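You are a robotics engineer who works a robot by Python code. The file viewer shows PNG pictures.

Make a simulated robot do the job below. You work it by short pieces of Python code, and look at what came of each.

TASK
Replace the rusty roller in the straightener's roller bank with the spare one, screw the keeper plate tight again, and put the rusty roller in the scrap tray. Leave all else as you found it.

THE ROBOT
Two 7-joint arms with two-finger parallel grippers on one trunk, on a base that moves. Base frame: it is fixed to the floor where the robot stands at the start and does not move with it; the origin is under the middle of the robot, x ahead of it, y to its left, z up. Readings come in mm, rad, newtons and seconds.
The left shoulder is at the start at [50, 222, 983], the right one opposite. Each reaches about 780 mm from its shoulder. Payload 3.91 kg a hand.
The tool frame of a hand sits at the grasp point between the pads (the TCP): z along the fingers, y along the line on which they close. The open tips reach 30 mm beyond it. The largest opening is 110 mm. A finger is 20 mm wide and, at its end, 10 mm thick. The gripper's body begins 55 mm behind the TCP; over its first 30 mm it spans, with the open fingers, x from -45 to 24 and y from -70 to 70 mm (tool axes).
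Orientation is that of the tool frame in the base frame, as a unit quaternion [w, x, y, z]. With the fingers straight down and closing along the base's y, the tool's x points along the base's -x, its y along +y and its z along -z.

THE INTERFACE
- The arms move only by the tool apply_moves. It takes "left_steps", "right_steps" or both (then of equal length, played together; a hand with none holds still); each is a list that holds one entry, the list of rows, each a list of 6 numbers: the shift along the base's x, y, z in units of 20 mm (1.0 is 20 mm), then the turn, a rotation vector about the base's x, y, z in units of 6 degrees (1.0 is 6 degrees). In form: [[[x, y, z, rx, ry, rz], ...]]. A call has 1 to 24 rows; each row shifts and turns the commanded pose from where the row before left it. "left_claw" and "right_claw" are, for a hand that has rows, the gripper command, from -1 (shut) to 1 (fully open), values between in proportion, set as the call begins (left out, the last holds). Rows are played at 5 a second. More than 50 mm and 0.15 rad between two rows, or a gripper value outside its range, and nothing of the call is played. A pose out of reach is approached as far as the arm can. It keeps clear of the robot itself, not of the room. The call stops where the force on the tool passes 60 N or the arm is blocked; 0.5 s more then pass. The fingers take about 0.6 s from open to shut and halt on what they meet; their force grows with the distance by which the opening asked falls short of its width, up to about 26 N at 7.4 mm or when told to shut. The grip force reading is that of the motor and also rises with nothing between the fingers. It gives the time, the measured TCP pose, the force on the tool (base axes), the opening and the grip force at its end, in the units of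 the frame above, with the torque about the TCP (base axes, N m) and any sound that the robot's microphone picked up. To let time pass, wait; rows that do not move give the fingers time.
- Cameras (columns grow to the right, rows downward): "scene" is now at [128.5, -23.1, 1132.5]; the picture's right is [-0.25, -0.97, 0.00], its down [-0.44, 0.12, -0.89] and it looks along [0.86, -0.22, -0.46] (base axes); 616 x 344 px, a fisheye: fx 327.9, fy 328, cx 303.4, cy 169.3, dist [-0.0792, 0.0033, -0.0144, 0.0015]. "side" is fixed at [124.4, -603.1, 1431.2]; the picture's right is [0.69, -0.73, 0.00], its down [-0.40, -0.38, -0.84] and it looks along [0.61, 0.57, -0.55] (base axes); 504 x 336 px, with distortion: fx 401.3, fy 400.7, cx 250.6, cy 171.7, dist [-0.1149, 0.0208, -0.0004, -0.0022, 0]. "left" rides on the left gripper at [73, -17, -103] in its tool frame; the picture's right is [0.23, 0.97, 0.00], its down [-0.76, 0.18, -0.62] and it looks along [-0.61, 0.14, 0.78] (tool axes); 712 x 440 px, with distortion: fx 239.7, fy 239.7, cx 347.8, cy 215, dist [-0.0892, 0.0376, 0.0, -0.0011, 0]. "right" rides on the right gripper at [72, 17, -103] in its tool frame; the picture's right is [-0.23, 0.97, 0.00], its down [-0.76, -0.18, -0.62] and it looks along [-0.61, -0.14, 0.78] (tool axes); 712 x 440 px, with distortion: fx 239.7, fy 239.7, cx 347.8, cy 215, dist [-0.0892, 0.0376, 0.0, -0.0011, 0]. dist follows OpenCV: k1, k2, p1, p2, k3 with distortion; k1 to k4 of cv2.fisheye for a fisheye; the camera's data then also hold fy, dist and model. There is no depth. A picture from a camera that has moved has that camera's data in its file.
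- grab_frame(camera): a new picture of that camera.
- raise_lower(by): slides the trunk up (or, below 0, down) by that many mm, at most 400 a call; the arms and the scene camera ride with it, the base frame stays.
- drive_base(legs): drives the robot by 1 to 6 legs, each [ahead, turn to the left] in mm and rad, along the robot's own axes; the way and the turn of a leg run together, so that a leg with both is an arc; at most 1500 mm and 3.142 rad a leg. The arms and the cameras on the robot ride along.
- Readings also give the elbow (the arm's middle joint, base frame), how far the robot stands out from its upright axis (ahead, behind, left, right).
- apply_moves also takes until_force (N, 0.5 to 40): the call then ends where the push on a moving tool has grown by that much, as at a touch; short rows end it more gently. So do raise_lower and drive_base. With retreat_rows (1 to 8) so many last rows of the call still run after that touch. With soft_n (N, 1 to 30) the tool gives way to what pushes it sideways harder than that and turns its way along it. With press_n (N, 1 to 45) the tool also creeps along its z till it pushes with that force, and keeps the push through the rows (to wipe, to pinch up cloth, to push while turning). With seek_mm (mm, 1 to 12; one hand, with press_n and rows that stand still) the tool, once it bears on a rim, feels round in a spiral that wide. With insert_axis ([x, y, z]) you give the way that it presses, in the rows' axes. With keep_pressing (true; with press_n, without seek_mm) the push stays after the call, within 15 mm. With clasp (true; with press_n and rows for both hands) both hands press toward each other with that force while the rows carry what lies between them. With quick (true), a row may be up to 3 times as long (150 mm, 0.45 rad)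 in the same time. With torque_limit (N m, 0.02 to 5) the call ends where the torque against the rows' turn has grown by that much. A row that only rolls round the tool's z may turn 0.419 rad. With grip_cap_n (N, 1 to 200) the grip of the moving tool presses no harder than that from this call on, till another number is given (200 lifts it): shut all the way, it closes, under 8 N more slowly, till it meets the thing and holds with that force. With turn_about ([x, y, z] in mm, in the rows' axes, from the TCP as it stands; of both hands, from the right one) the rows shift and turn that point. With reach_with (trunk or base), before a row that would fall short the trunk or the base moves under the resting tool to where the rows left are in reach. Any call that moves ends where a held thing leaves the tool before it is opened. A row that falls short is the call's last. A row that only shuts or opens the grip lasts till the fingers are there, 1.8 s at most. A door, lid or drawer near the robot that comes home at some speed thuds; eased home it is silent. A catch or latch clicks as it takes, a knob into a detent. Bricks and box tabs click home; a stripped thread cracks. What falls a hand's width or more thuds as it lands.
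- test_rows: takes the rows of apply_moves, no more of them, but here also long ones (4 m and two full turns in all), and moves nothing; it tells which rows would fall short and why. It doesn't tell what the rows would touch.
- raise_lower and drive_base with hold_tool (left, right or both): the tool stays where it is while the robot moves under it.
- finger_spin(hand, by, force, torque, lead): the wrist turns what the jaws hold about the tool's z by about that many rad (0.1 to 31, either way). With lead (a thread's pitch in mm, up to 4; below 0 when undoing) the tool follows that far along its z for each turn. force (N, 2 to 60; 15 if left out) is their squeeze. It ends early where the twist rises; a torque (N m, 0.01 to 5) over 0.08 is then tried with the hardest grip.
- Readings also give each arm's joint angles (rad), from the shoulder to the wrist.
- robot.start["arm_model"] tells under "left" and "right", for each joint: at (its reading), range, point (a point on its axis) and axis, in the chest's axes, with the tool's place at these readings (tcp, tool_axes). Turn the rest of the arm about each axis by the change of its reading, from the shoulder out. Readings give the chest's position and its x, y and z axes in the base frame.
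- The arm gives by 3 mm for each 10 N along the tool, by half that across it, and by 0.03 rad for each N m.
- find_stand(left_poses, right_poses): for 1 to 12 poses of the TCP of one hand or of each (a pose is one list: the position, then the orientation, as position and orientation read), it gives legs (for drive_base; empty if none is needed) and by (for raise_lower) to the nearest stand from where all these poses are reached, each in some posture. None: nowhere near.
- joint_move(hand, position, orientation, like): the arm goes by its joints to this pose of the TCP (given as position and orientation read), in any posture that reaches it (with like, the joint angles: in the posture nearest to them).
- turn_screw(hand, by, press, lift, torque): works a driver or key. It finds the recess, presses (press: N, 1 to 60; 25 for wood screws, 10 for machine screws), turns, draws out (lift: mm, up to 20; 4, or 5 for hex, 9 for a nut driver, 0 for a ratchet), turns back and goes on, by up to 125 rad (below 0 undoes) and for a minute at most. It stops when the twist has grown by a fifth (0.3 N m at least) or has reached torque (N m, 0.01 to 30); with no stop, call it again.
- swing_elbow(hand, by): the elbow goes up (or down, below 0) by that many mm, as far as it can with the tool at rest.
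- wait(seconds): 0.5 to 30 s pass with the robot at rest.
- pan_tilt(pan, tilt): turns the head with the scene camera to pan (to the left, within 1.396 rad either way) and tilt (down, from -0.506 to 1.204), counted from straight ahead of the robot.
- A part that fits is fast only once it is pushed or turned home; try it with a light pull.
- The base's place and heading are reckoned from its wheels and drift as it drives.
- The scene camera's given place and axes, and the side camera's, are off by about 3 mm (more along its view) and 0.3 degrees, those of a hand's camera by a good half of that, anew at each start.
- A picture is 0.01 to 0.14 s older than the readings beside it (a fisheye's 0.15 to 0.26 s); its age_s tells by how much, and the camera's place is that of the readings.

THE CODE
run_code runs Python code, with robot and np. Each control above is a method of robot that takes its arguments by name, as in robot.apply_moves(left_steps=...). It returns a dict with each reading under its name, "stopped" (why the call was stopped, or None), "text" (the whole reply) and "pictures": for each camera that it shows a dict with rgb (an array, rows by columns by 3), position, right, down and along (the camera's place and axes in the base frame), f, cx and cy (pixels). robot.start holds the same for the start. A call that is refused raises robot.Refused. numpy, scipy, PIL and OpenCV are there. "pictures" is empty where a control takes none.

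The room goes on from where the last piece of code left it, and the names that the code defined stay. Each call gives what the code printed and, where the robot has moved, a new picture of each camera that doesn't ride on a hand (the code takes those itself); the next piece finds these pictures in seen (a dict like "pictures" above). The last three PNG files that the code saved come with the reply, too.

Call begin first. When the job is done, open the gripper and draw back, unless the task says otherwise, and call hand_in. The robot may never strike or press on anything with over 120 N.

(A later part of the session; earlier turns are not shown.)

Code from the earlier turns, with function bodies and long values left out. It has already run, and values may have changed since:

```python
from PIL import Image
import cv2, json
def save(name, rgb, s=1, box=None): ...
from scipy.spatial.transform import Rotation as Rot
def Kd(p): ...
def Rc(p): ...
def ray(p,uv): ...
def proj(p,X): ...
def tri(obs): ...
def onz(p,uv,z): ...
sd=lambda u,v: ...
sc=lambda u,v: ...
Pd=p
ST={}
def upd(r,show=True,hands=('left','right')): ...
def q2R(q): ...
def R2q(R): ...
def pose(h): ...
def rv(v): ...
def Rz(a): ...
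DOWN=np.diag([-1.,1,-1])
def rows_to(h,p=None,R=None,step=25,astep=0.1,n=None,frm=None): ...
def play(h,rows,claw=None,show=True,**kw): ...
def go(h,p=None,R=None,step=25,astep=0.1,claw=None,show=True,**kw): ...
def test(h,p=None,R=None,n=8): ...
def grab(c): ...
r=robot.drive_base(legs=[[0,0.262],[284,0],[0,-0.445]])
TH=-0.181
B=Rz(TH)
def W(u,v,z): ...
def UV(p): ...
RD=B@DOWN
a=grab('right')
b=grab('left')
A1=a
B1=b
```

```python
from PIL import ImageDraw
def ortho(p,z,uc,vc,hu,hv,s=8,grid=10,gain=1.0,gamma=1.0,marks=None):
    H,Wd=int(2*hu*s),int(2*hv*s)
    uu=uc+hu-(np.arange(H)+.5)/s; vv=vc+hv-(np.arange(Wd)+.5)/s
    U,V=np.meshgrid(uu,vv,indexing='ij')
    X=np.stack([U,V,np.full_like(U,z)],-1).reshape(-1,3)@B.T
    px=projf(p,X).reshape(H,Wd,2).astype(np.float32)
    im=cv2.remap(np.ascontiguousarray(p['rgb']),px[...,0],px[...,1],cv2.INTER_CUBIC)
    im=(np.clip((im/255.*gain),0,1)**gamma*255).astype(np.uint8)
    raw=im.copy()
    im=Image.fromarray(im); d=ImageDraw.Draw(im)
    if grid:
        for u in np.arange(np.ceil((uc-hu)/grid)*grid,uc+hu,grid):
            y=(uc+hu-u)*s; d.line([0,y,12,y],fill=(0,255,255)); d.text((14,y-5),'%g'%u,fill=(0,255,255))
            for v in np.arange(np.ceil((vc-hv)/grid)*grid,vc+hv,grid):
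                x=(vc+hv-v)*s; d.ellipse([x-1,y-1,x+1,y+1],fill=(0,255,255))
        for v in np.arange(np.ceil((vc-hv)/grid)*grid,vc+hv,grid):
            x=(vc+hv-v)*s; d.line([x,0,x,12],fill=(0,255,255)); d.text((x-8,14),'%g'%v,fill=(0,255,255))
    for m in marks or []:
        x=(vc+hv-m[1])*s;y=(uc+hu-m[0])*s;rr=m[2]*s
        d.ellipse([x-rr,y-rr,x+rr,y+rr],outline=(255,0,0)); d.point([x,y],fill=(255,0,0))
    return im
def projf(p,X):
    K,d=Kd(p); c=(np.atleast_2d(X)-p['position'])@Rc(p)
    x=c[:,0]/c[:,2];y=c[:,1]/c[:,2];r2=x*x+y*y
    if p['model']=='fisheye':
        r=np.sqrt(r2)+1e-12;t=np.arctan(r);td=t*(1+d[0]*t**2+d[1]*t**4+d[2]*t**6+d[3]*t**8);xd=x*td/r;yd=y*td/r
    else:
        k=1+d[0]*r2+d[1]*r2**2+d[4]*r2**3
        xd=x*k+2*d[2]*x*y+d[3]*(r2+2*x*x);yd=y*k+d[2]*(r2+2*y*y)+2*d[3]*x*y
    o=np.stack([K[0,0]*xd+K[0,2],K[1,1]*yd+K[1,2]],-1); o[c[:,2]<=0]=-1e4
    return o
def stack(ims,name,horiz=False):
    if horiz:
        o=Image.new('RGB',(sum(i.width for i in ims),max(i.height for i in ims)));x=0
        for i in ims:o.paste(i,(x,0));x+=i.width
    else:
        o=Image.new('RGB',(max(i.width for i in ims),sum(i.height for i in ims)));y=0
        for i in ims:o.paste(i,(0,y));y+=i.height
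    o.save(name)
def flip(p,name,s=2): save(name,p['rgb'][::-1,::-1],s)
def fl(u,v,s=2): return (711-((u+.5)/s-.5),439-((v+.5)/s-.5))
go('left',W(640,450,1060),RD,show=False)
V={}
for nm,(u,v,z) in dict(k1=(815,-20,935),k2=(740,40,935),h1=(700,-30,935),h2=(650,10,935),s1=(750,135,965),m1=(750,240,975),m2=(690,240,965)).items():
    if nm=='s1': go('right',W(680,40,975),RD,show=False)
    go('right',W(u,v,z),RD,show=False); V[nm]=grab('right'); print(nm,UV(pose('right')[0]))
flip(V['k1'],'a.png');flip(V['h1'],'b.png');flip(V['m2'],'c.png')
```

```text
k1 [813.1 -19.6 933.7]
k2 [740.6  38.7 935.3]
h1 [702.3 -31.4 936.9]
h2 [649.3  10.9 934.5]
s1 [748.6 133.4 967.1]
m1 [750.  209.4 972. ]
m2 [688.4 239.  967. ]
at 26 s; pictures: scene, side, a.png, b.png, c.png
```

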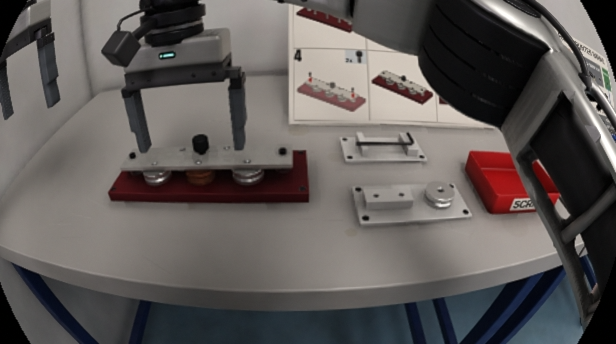

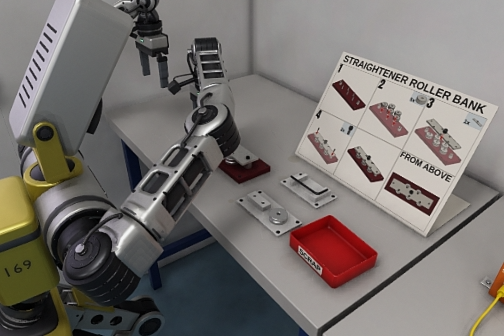

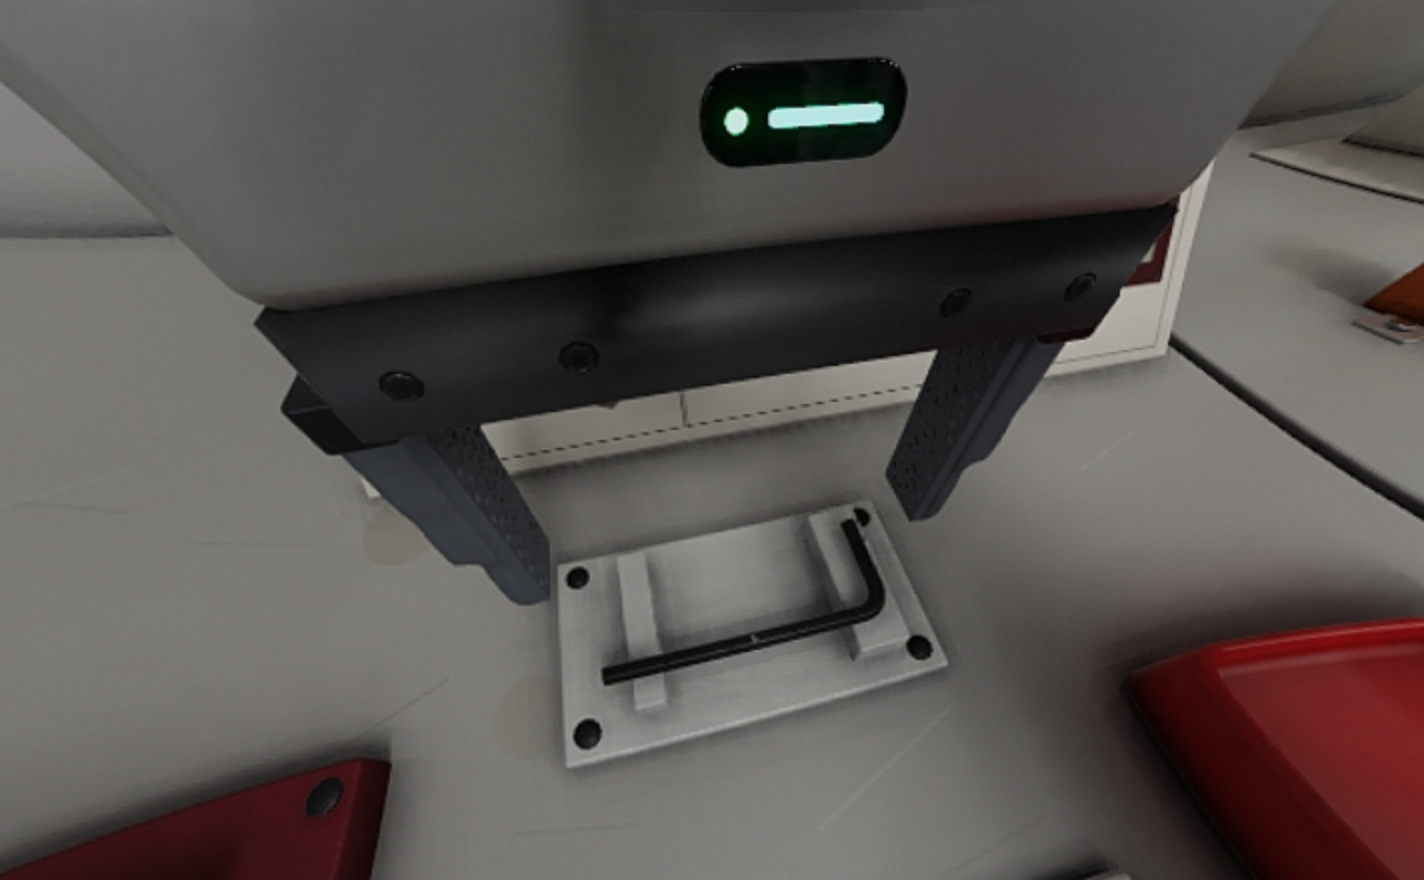

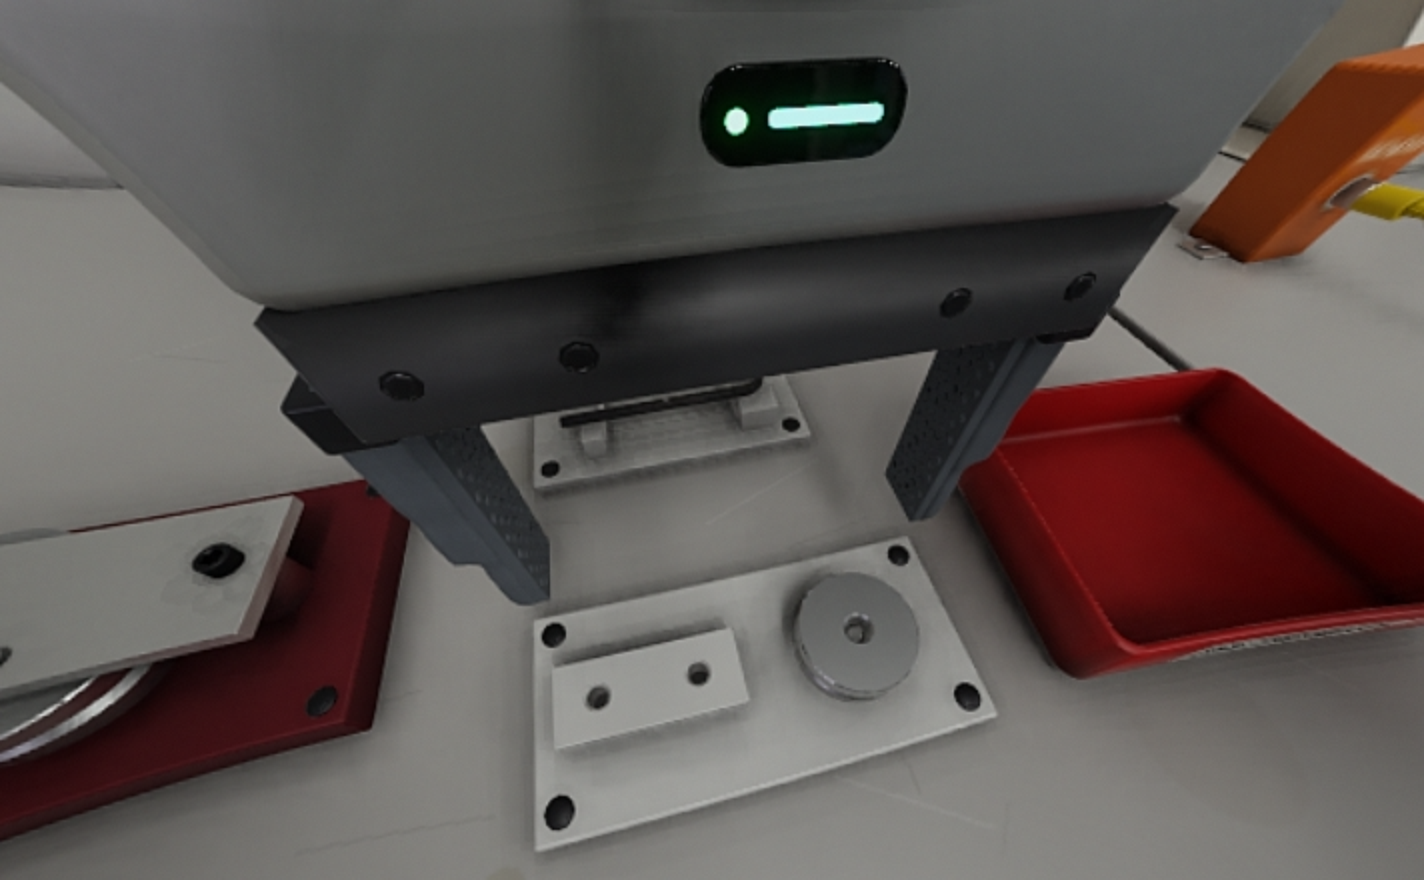

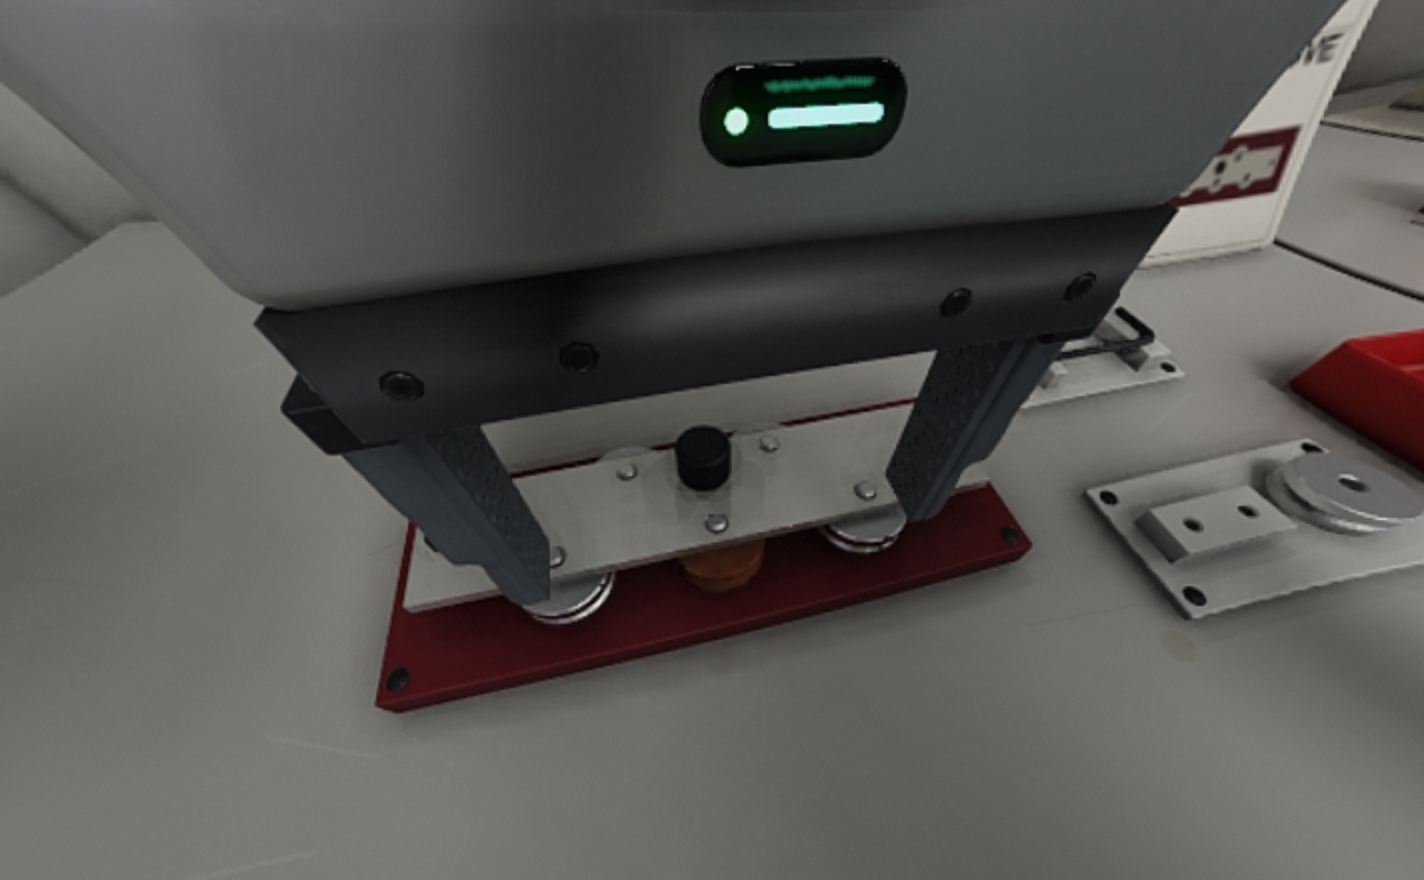

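```python
go('right',W(660,60,1040),RD,show=False)
def T(obs):
    X,e=tri([(p,fl(*uv)) for p,uv in obs]); return UV(X),e
print('keyrest bolt fl',T([(V['k1'],(587,733)),(V['h1'],(550,469)),(A1,(575,633))]))
print('keyrest bolt fr',T([(V['k1'],(919,647)),(V['h1'],(790,425)),(A1,(837,573))]))
print('key tip',T([(V['k1'],(604,677)),(V['h1'],(561,421)),(A1,(588,586))]))
print('key mark',T([(V['k1'],(755,638)),(V['h1'],(665,402)),(A1,(702,560))]))
print('hole1',T([(V['h1'],(597,697)),(V['m2'],(1193,524))]))
print('hole2',T([(V['h1'],(699,674)),(V['m2'],(1247,510))]))
print('spare',T([(V['h1'],(858,628)),(V['m2'],(1353,483))]))
print('pin mid',T([(B1,(732,663)),(V['m2'],(716,522))]))
print('pin R',T([(B1,(890,699)),(V['m2'],(865,490))]))
print('knob',T([(B1,(743,593)),(V['m2'],(703,443))]))
flip(V['s1'],'a.png');flip(V['m1'],'b.png');flip(V['k2'],'c.png')
```

```text
keyrest bolt fl (array([769. ,  33.9, 869.1]), [0.2, 0.6, 0.7])
keyrest bolt fr (array([769.6, -79.2, 868.7]), [0.4, 0.6, 0.9])
key tip (array([779.7,  23.7, 887.2]), [0.2, 0.7, 0.9])
key mark (array([781. , -22.4, 886.6]), [0.2, 0.7, 0.6])
hole1 (array([667.2,  18.1, 879.6]), [0.4, 0.4])
hole2 (array([667.5, -14.3, 878.9]), [0.6, 0.6])
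spare (array([668.1, -67.8, 883.6]), [0.4, 0.4])
pin mid (array([716.6, 237.9, 892. ]), [0.7, 0.7])
pin R (array([715.1, 171.9, 895.6]), [1.6, 1.6])
knob (array([736.3, 238.1, 921.9]), [0.6, 0.6])
at 28 s; pictures: scene, side, a.png, b.png, c.png
```

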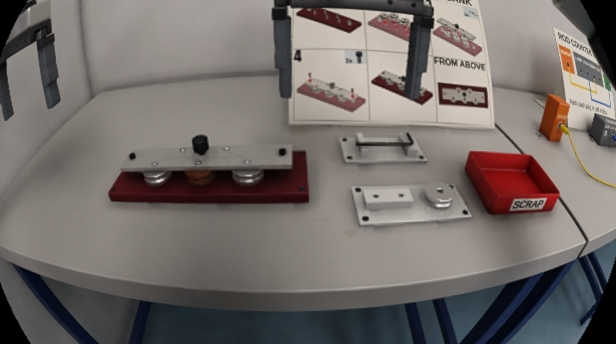

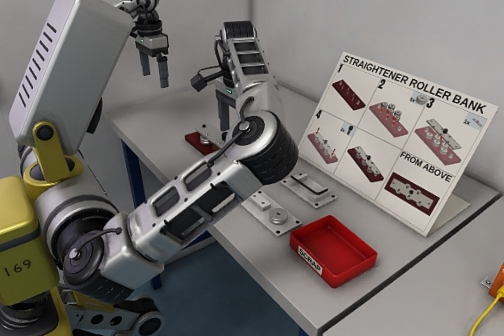

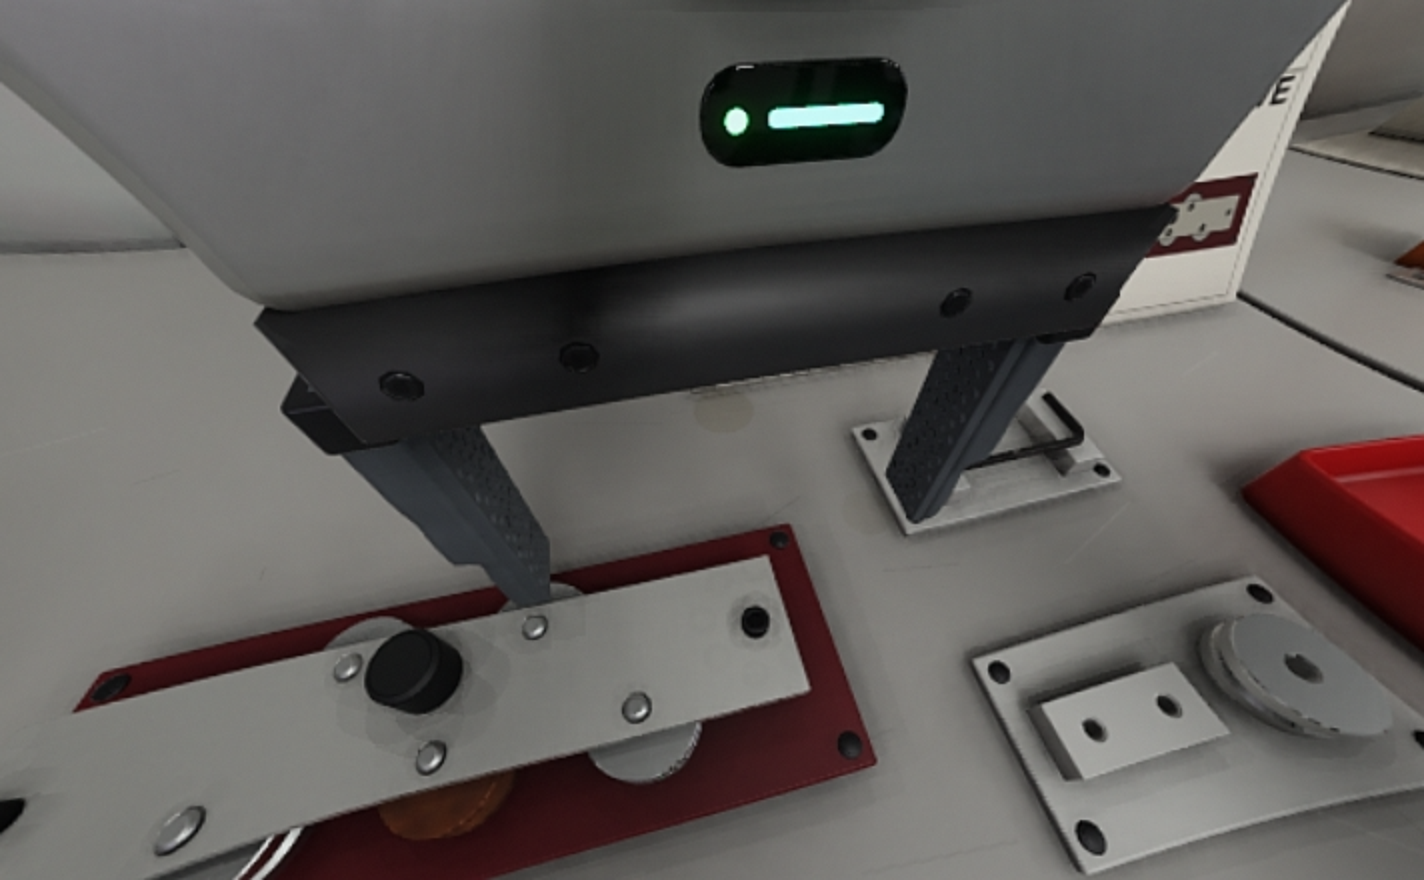

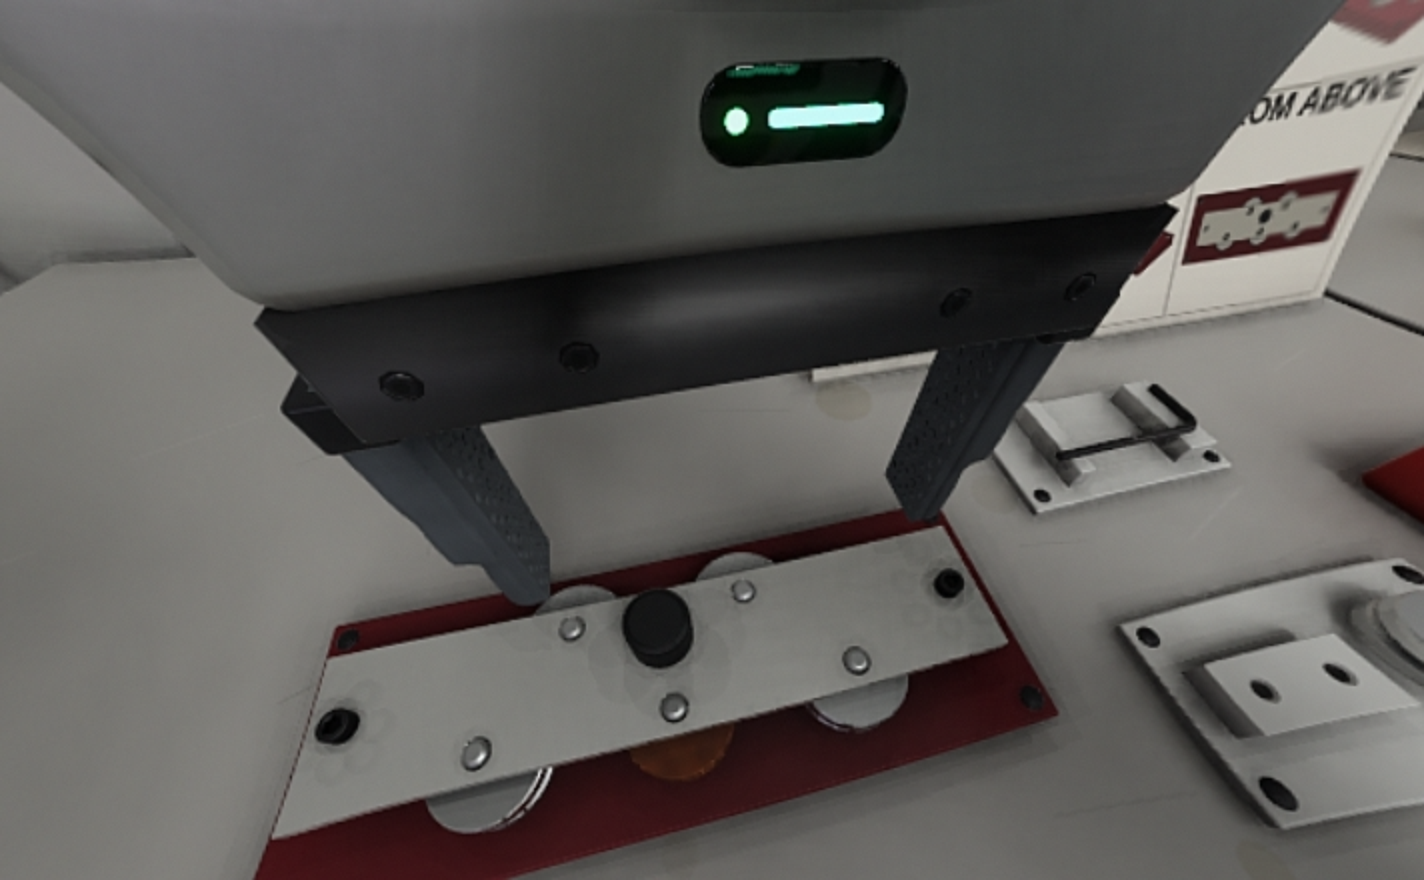

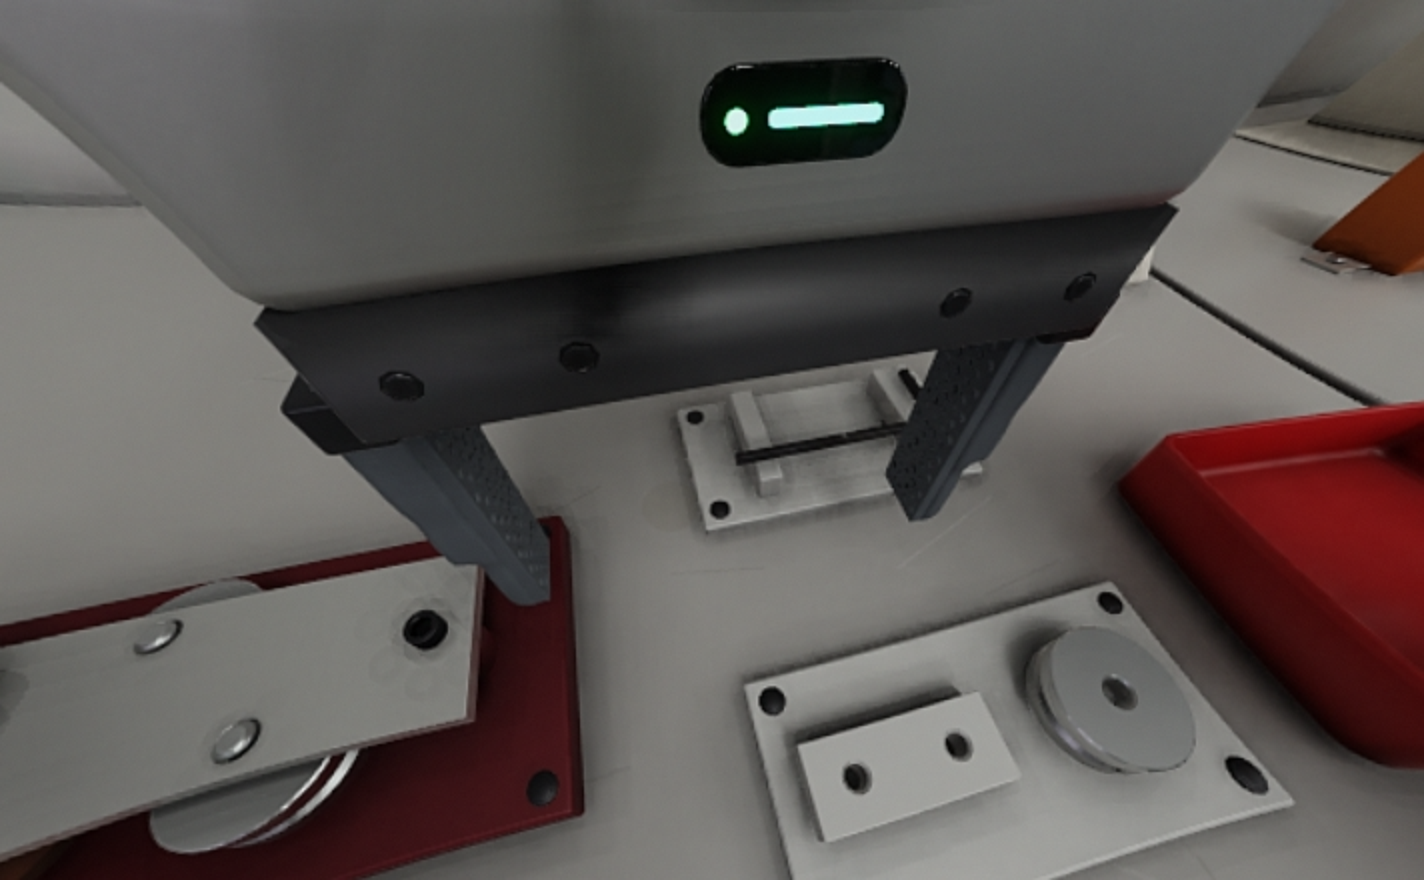

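```python
def still(c,t=0.5):
    upd(robot.wait(seconds=t),False); return grab(c)
def RY(deg): return Rz(np.radians(deg))@RD
CR=[]
for (u,v,z,yaw) in [(760,-20,965,0),(700,30,975,0),(720,-40,970,-45),(725,-40,965,-90),(720,30,985,-90),(700,-30,970,-135),(700,-20,970,-180),(640,-20,970,-180)]:
    go('right',W(u,v,z),RY(yaw),astep=0.14,show=False); CR.append(still('right')); print(UV(pose('right')[0]),ST['right_joint angles'])
save('a.png',CR[3]['rgb'],1.5);save('b.png',CR[-1]['rgb'],1.5)
```

```text
[761.3 -22.4 963.5] [1.991, 0.398, -1.696, 1.201, -1.22, 1.752, -2.346]
[699.6  31.9 975.5] [2.039, 0.389, -1.637, 1.442, -1.15, 1.735, -2.091]
[720.4 -41.2 970.3] [2.089, 0.536, -1.761, 1.44, -1.14, 1.712, -1.48]
[724.1 -38.1 963.7] [2.136, 0.51, -1.861, 1.422, -1.086, 1.651, -0.735]
[721.6  28.1 986.7] [2.164, 0.321, -1.836, 1.311, -1.019, 1.662, -0.648]
[698.3 -28.1 968.4] [2.264, 0.506, -1.979, 1.534, -0.977, 1.573, 0.098]
[701.  -19.  969.7] [2.34, 0.45, -2.096, 1.52, -0.888, 1.503, 0.841]
[639.6 -20.8 972.6] [2.452, 0.553, -2.089, 1.789, -0.86, 1.463, 0.979]
at 43 s; pictures: scene, side, a.png, b.png
```

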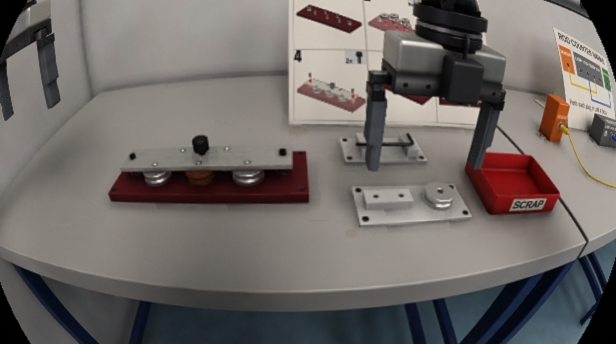

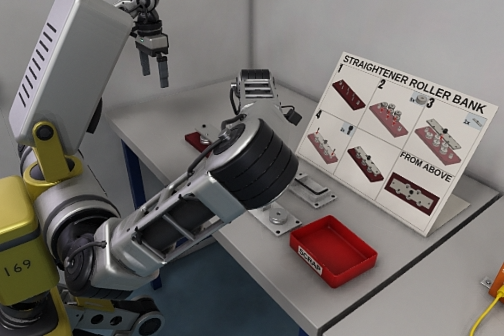

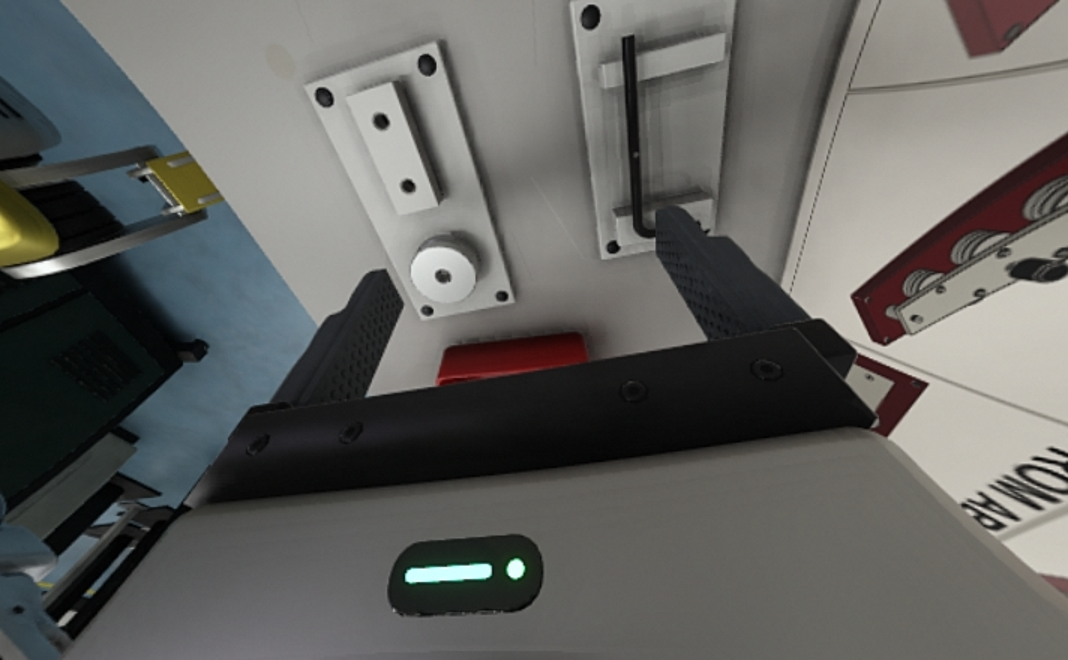

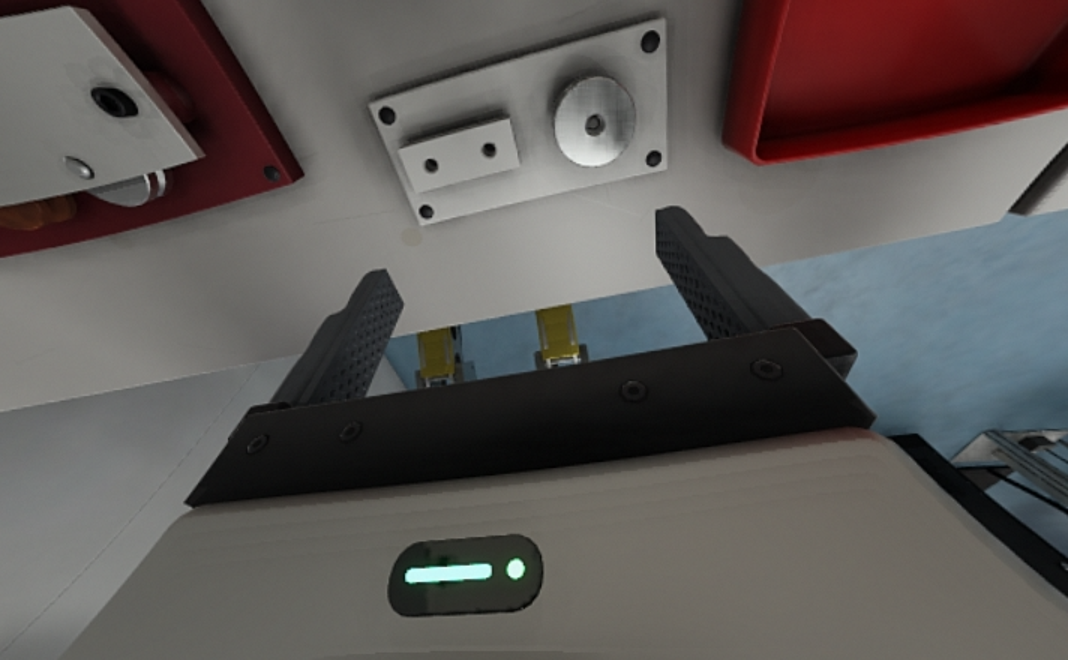

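```python
from scipy.optimize import least_squares
from scipy import ndimage as ndi
def patch(p,z,uc,vc,h,s=8):
    return np.asarray(ortho(p,z,uc,vc,h,h,s,grid=0)).astype(float)
def blob(p,X,h=9,s=8,rexp=4):
    px=projf(p,W(*X))[0]
    if not(12<px[0]<700 and 10<px[1]<430): return None
    u,v,z=X
    for it in range(2):
        g=patch(p,z,u,v,h,s).mean(2)
        lo=np.percentile(g,3);hi=np.percentile(g,70)
        if hi-lo<40: return None
        m=ndi.binary_fill_holes(g<(lo+hi)/2); lab,n=ndi.label(m)
        if n==0: return None
        cs=np.array(ndi.center_of_mass(m,lab,range(1,n+1))); ar=ndi.sum(m,lab,range(1,n+1))
        sc_=np.linalg.norm(cs-(h*s-.5),axis=1)/s+ (ar/s/s<0.4*np.pi*rexp**2)*100
        k=np.argmin(sc_); c=cs[k]; rr=np.sqrt(ar[k]/np.pi)/s
        mm=lab==k+1
        u,v=u+h-(c[0]+.5)/s, v+h-(c[1]+.5)/s
    if mm[0].any() or mm[-1].any() or mm[:,0].any() or mm[:,-1].any() or abs(rr-rexp)>0.25*rexp: return None
    return projf(p,W(u,v,z))[0],(u,v,rr)
h1=V['h1'];k1=V['k1']
F={}
for n,(p,uv) in dict(hfl=(h1,(559,811)),hbl=(h1,(553,634)),hbr=(h1,(898,554)),hfr=(h1,(966,696)),kfl=(k1,(587,733)),kfr=(k1,(919,647)),kbl=(k1,(577,578))).items():
    F[n]=UV(onz(p,fl(*uv),868.5))
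print(F)
def collect(views,F):
    obs=[]
    for i,p in enumerate(views):
        for n,X in F.items():
            b=blob(p,X,rexp=4.3)
            if b: obs.append((i,n,b[0])); print(i,n,np.round(b[1],1),end=' | ')
        print()
    return obs
obsR=collect(CR,F)
def corr(p,d):
    q=dict(p); R=Rc(p); q['position']=np.array(p['position'])+R@d[:3]; R2=R@rv(d[3:6]); q['right'],q['down'],q['along']=R2.T; return q
def calib(views,obs,F):
    names=sorted({o[1] for o in obs})
    def res(x):
        X=x[6:].reshape(-1,3); vs=[corr(p,x[:6]) for p in views]
        return np.concatenate([projf(vs[i],W(*X[names.index(n)]))[0]-px for i,n,px in obs]+[x[:3]/2*0.3,x[3:6]/0.004*0.3])
    x0=np.r_[np.zeros(6),np.concatenate([F[n] for n in names])]
    s=least_squares(res,x0,loss='soft_l1',f_scale=0.5)
    r_=res(s.x)[:-6].reshape(-1,2)
    print('delta',s.x[:3].round(2),np.degrees(s.x[3:6]).round(2),'rms',np.sqrt((r_**2).mean()).round(2))
    for i in range(len(views)):
        m=[k for k,o in enumerate(obs) if o[0]==i]
        if m: print(i,len(m),r_[m].mean(0).round(2),r_[m].std(0).round(2))
    G={n:s.x[6:].reshape(-1,3)[k].round(2) for k,n in enumerate(names)}; print(G)
    return s.x[:6],G
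dR,G=calib(CR,obsR,F)
```

```text
{'hfl': array([640.2,  34. , 868.5]), 'hbl': array([693.9,  34.4, 868.5]), 'hbr': array([694.9, -99.6, 868.5]), 'hfr': array([641. , -99.5, 868.5]), 'kfl': array([768.8,  34.1, 868.5]), 'kfr': array([769.3, -78.9, 868.5]), 'kbl': array([821.9,  34.3, 868.5])}
0 hbl [694.7  33.6   4.3] | 0 hbr [695.5 -99.    4.3] | 0 kfl [769.9  33.9   4.2] | 0 kfr [770.6 -78.7   4.3] | 0 kbl [823.2  34.2   4.3] | 
1 hfl [640.   34.6   4.2] | 1 hbl [693.9  34.9   4.2] | 1 hbr [694.6 -98.7   4.3] | 1 hfr [640.9 -99.1   4.3] | 1 kfl [769.7  35.4   4.2] | 1 kbl [823.2  35.7   4.2] | 
2 hbl [694.6  35.1   4.2] | 2 hbr [695.3 -97.3   4.2] | 2 hfr [642.1 -97.7   4.2] | 2 kfl [770.   35.6   4.3] | 2 kfr [770.4 -77.    4.4] | 2 kbl [823.4  35.9   4.3] | 
3 hfl [643.1  37.    4.3] | 3 hbl [696.9  37.3   4.3] | 3 hbr [697.7 -96.1   4.2] | 3 hfr [644.  -96.2   4.3] | 3 kfl [772.8  37.8   4.2] | 3 kfr [773.2 -75.9   4.2] | 
4 hfl [642.5  37.    4.2] | 4 hbl [695.9  37.3   4.2] | 4 hbr [696.5 -95.1   4.2] | 4 hfr [643.3 -95.4   4.2] | 4 kfl [771.3  37.7   4.2] | 4 kfr [771.3 -74.9   3.9] | 4 kbl [824.7  38.1   4.3] | 
5 hfl [644.4  37.7   4.3] | 5 hbl [697.9  37.9   4.2] | 5 hbr [698.8 -95.    4.3] | 5 hfr [645.2 -95.1   4.3] | 5 kfr [773.9 -75.    4.2] | 
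6 hfl [646.4  34.9   4.3] | 6 hbl [699.9  35.2   4.3] | 6 hbr [700.7 -98.6   4.3] | 6 kfl [775.6  35.6   4.3] | 6 kfr [776.5 -77.9   4.4] | 
7 hfl [645.7  35.3   4.2] | 7 hbl [699.4  35.6   4.3] | 7 hbr [700.4 -98.3   4.4] | 7 hfr [646.5 -98.7   4.3] | 
delta [1.1  2.04 0.99] [ 0.11  0.18 -0.19] rms 0.51
0 5 [-0.02  0.2 ] [0.27 0.1 ]
1 6 [-0.62  0.13] [0.38 0.2 ]
2 6 [ 0.2  -0.26] [0.28 0.33]
3 6 [-0.48  0.04] [0.32 0.36]
4 7 [ 0.24 -0.39] [0.38 0.38]
5 5 [ 1.3  -0.04] [0.17 0.08]
6 5 [-0.21  0.15] [0.29 0.27]
7 4 [0.19 0.15] [0.39 0.23]
{'hbl': array([696.75,  35.01, 866.77]), 'hbr': array([698.15, -99.97, 865.73]), 'hfl': array([642.5 ,  34.79, 866.4 ]), 'hfr': array([ 643.81, -100.45,  865.74]), 'kbl': array([826.52,  35.93, 866.98]), 'kfl': array([773.27,  35.74, 866.18]), 'kfr': array([774.4 , -79.29, 865.28])}
at 43 s; pictures: none, as the robot has not moved
```

```python
go('right',W(640,-20,1060),RY(-90),astep=0.14,show=False)
go('left',W(620,270,1060),RD,show=False)
x,y,hd=ST['robot x, y, heading']; print(UV([x,y,0]),hd)
r=robot.drive_base(legs=[[-180,0]]); upd(r,False); x,y,hd=r['robot x, y, heading']; print(UV([x,y,0]),hd)
tg=W(305,215,0); a=np.arctan2(tg[1]-y,tg[0]-x); d=np.hypot(tg[1]-y,tg[0]-x)
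r=robot.drive_base(legs=[[0,float(a-hd)],[float(d),0],[0,float(TH-a)+0.01]]); upd(r); x,y,hd=r['robot x, y, heading']; print(UV([x,y,0]),hd, UV(r['chest position']))
```

```text
[242.7 115.1   0. ] -0.2
[ 72.3 120.9   0. ] -0.202
l p [726.0, 258.1, 1058.6] q [-0.001, 0.072, 0.997, -0.001] F [0.6, -0.1, 0.3] T [0.02, -0.02, 0.0] w 110.0 g 0.1
r p [704.3, -35.0, 1058.5] q [-0.001, 0.755, 0.655, 0.0] F [-0.2, 0.0, 0.1] T [-0.02, -0.01, 0.03] w 110.1 g 0.0
   {'time_s': 54.1}
[301.1 212.6   0. ] -0.162 [302.5 214.2 981.7]
at 54 s; pictures: scene, side
```

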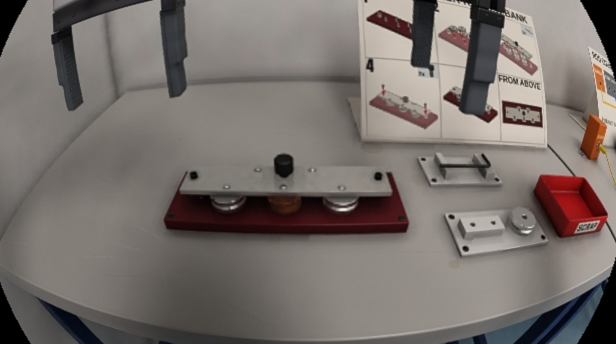

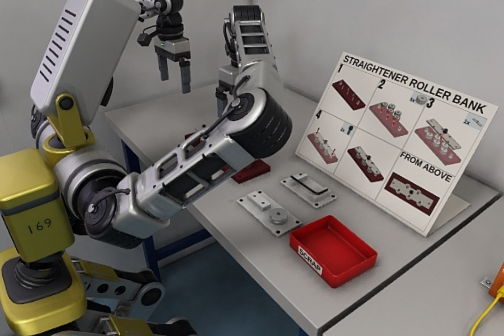

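```python
r=robot.raise_lower(by=60); upd(r); print(UV(r['chest position']))
go('left',W(620,520,1080),RD,show=False)
for yaw in (0,-90,-180):
    print('R scrL',yaw,end=' '); test('right',W(735,347,930),RY(yaw),n=12)
print('R key',end=' ');test('right',W(780,-5,910),RY(-90))
print('R tray',end=' ');test('right',W(690,-190,930),RY(-90))
for yaw in (0,90,180):
    print('L scrL',yaw,end=' '); test('left',W(735,347,990),RY(yaw),n=12)
    print('L scrR',yaw,end=' '); test('left',W(735,128,990),RY(yaw),n=12)
```

```text
l p [727.1, 256.8, 1118.0] q [-0.001, 0.072, 0.997, -0.001] F [0.5, -0.1, 0.5] T [0.03, -0.01, -0.03] w 110.0 g 0.0
r p [704.4, -36.1, 1118.4] q [-0.001, 0.756, 0.654, -0.001] F [-0.1, 0.2, 0.0] T [-0.01, 0.01, 0.04] w 110.1 g 0.0
   {'time_s': 55.4}
[ 302.1  213.8 1041.2]
R scrL 0 every row is in reach
R scrL -90 every row is in reach
R scrL -180 every row is in reach
R key every row is in reach
R tray every row is in reach
L scrL 0 every row is in reach
L scrR 0 left hand would fall short: row 10, 11, 12 (row 10: the arm would meet the other arm; short by 26.0 mm and 0.0 rad; the last pose is in reach with the trunk moved by 150.0 mm; with reach_with the robot looks for a place from which the rows are in reach)
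L scrL 90 every row is in reach
L scrR 90 left hand would fall short: row 10, 11, 12 (row 10: the arm would meet the other arm; short by 25.0 mm and 0.087 rad; the last pose is in reach with the trunk moved by 150.0 mm; with reach_with the robot looks for a place from which the rows are in reach)
L scrL 180 left hand would fall short: row 4, 5, 6, 7, 8, 9, 10, 11, 12 (row 4: joint 6, 7 at its end (1 is at the shoulder); short by 10.0 mm and 0.14 rad; another posture of the arm reaches the last pose; with reach_with the robot looks for a place from which the rows are in reach)
L scrR 180 left hand would fall short: row 5, 6, 7, 8, 9, 10, 11, 12 (row 5: joint 6, 7 at its end (1 is at the shoulder); short by 17.0 mm and 0.14 rad; the last pose is in reach with the trunk moved by 150.0 mm; with reach_with the robot looks for a place from which the rows are in reach)
at 57 s; pictures: scene, side
```

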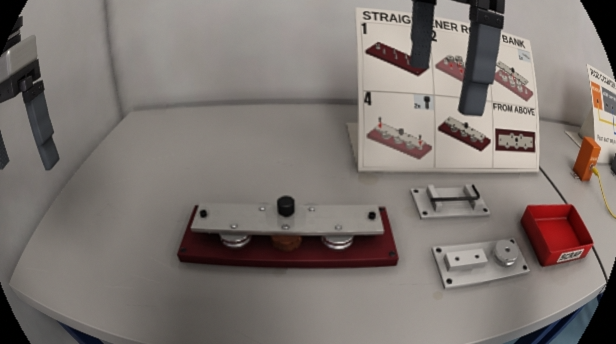

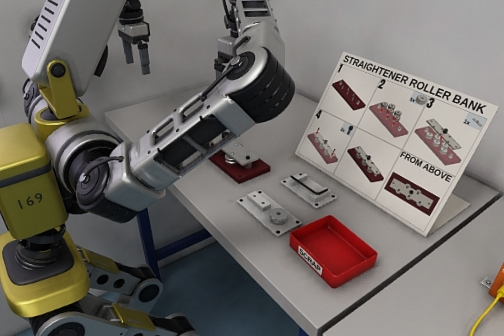

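```python
def err(h,p,R):
    p0,R0=pose(h); return np.array(p)-p0, Rot.from_matrix(R@R0.T).as_rotvec()
def goto(h,p,R,tol=0.6,it=3,step=25,astep=0.14,show=False,**kw):
    r=go(h,p,R,step=step,astep=astep,show=False,**kw)
    for i in range(it):
        if r['stopped']: break
        e,w=err(h,p,R)
        if np.linalg.norm(e)<tol and np.linalg.norm(w)<0.005: break
        if np.linalg.norm(e)>12: print('far off',e); break
        r=play(h,rows_to(h,p,R,n=1)+[[0]*6],show=False)
    e,w=err(h,p,R)
    if show: print(h,UV(pose(h)[0]),'err',UV(e),w.round(3),'F',ST[h+'_ft_force'],'w',ST[h+'_width'],'tries',i)
    return r
CR2=[]
for (u,v,z,yaw) in [(790,-30,955,-90),(770,-30,960,0),(700,-20,950,0),(700,-20,960,-90),(690,-10,965,-180),(740,60,985,-180),(730,130,990,-90),(770,150,990,0),(760,240,990,0),(770,330,990,0),(735,300,990,-90),(700,330,990,-180),(700,230,990,-180)]:
    goto('right',W(u,v,z),RY(yaw),show=True); CR2.append(still('right'))
goto('right',W(640,-100,1040),RY(-90))
stack([ortho(CR2[0],887,795,-25,50,75,8),ortho(CR2[1],887,795,-25,50,75,8)],'a.png')
stack([ortho(CR2[8],896,735,240,55,150,4.5),ortho(CR2[12],896,735,240,55,150,4.5)],'b.png')
```

```text
right [790.1 -27.7 955.5] err [-0.1 -2.3 -0.5] [0.    0.003 0.   ] F [-0.5, -0.5, 0.0] w 110.1 tries 2
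right [768.5 -29.6 958.3] err [ 1.5 -0.4  1.7] [0.    0.002 0.001] F [-0.5, -0.5, 0.2] w 110.1 tries 2
right [699.7 -17.5 950.6] err [ 0.3 -2.5 -0.6] [-0.    -0.002  0.001] F [-0.5, 0.4, -0.7] w 110.1 tries 2
right [700.4 -22.3 959.6] err [-0.4  2.3  0.4] [-0.003 -0.003 -0.004] F [0.2, -0.8, -0.2] w 110.1 tries 2
right [691.8  -9.3 965.2] err [-1.8 -0.7 -0.2] [ 0.001 -0.008  0.003] F [0.3, 0.3, -0.4] w 110.1 tries 2
right [738.8  61.4 985.3] err [ 1.2 -1.4 -0.3] [-0.005 -0.008 -0.003] F [0.3, 0.3, -0.9] w 110.1 tries 2
right [731.  130.9 989.5] err [-1.  -0.9  0.5] [-0.01  -0.001 -0.004] F [-1.1, 0.1, 0.5] w 110.1 tries 2
right [768.9 150.6 989.3] err [ 1.1 -0.6  0.7] [-0.004  0.002 -0.003] F [-0.4, 0.2, -0.2] w 110.1 tries 2
right [759.5 239.6 988.9] err [0.5 0.4 1.1] [ 0.004 -0.    -0.001] F [-1.4, -0.1, -0.3] w 110.1 tries 2
right [769.6 330.2 989.8] err [ 0.4 -0.2  0.2] [ 0.004 -0.002 -0.003] F [0.3, -0.3, -0.2] w 110.1 tries 2
right [735.7 299.4 990.9] err [-0.7  0.6 -0.9] [ 0.     0.    -0.002] F [-0.2, 0.7, -0.8] w 110.1 tries 2
right [700.2 329.8 989.4] err [-0.2  0.2  0.6] [-0.    -0.002  0.003] F [-0.1, -0.5, 0.3] w 110.1 tries 2
right [700.1 230.1 991.1] err [-0.1 -0.1 -1.1] [-0.002 -0.002  0.005] F [0.4, 1.1, -1.0] w 110.1 tries 2
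at 118 s; pictures: scene, side, a.png, b.png
```

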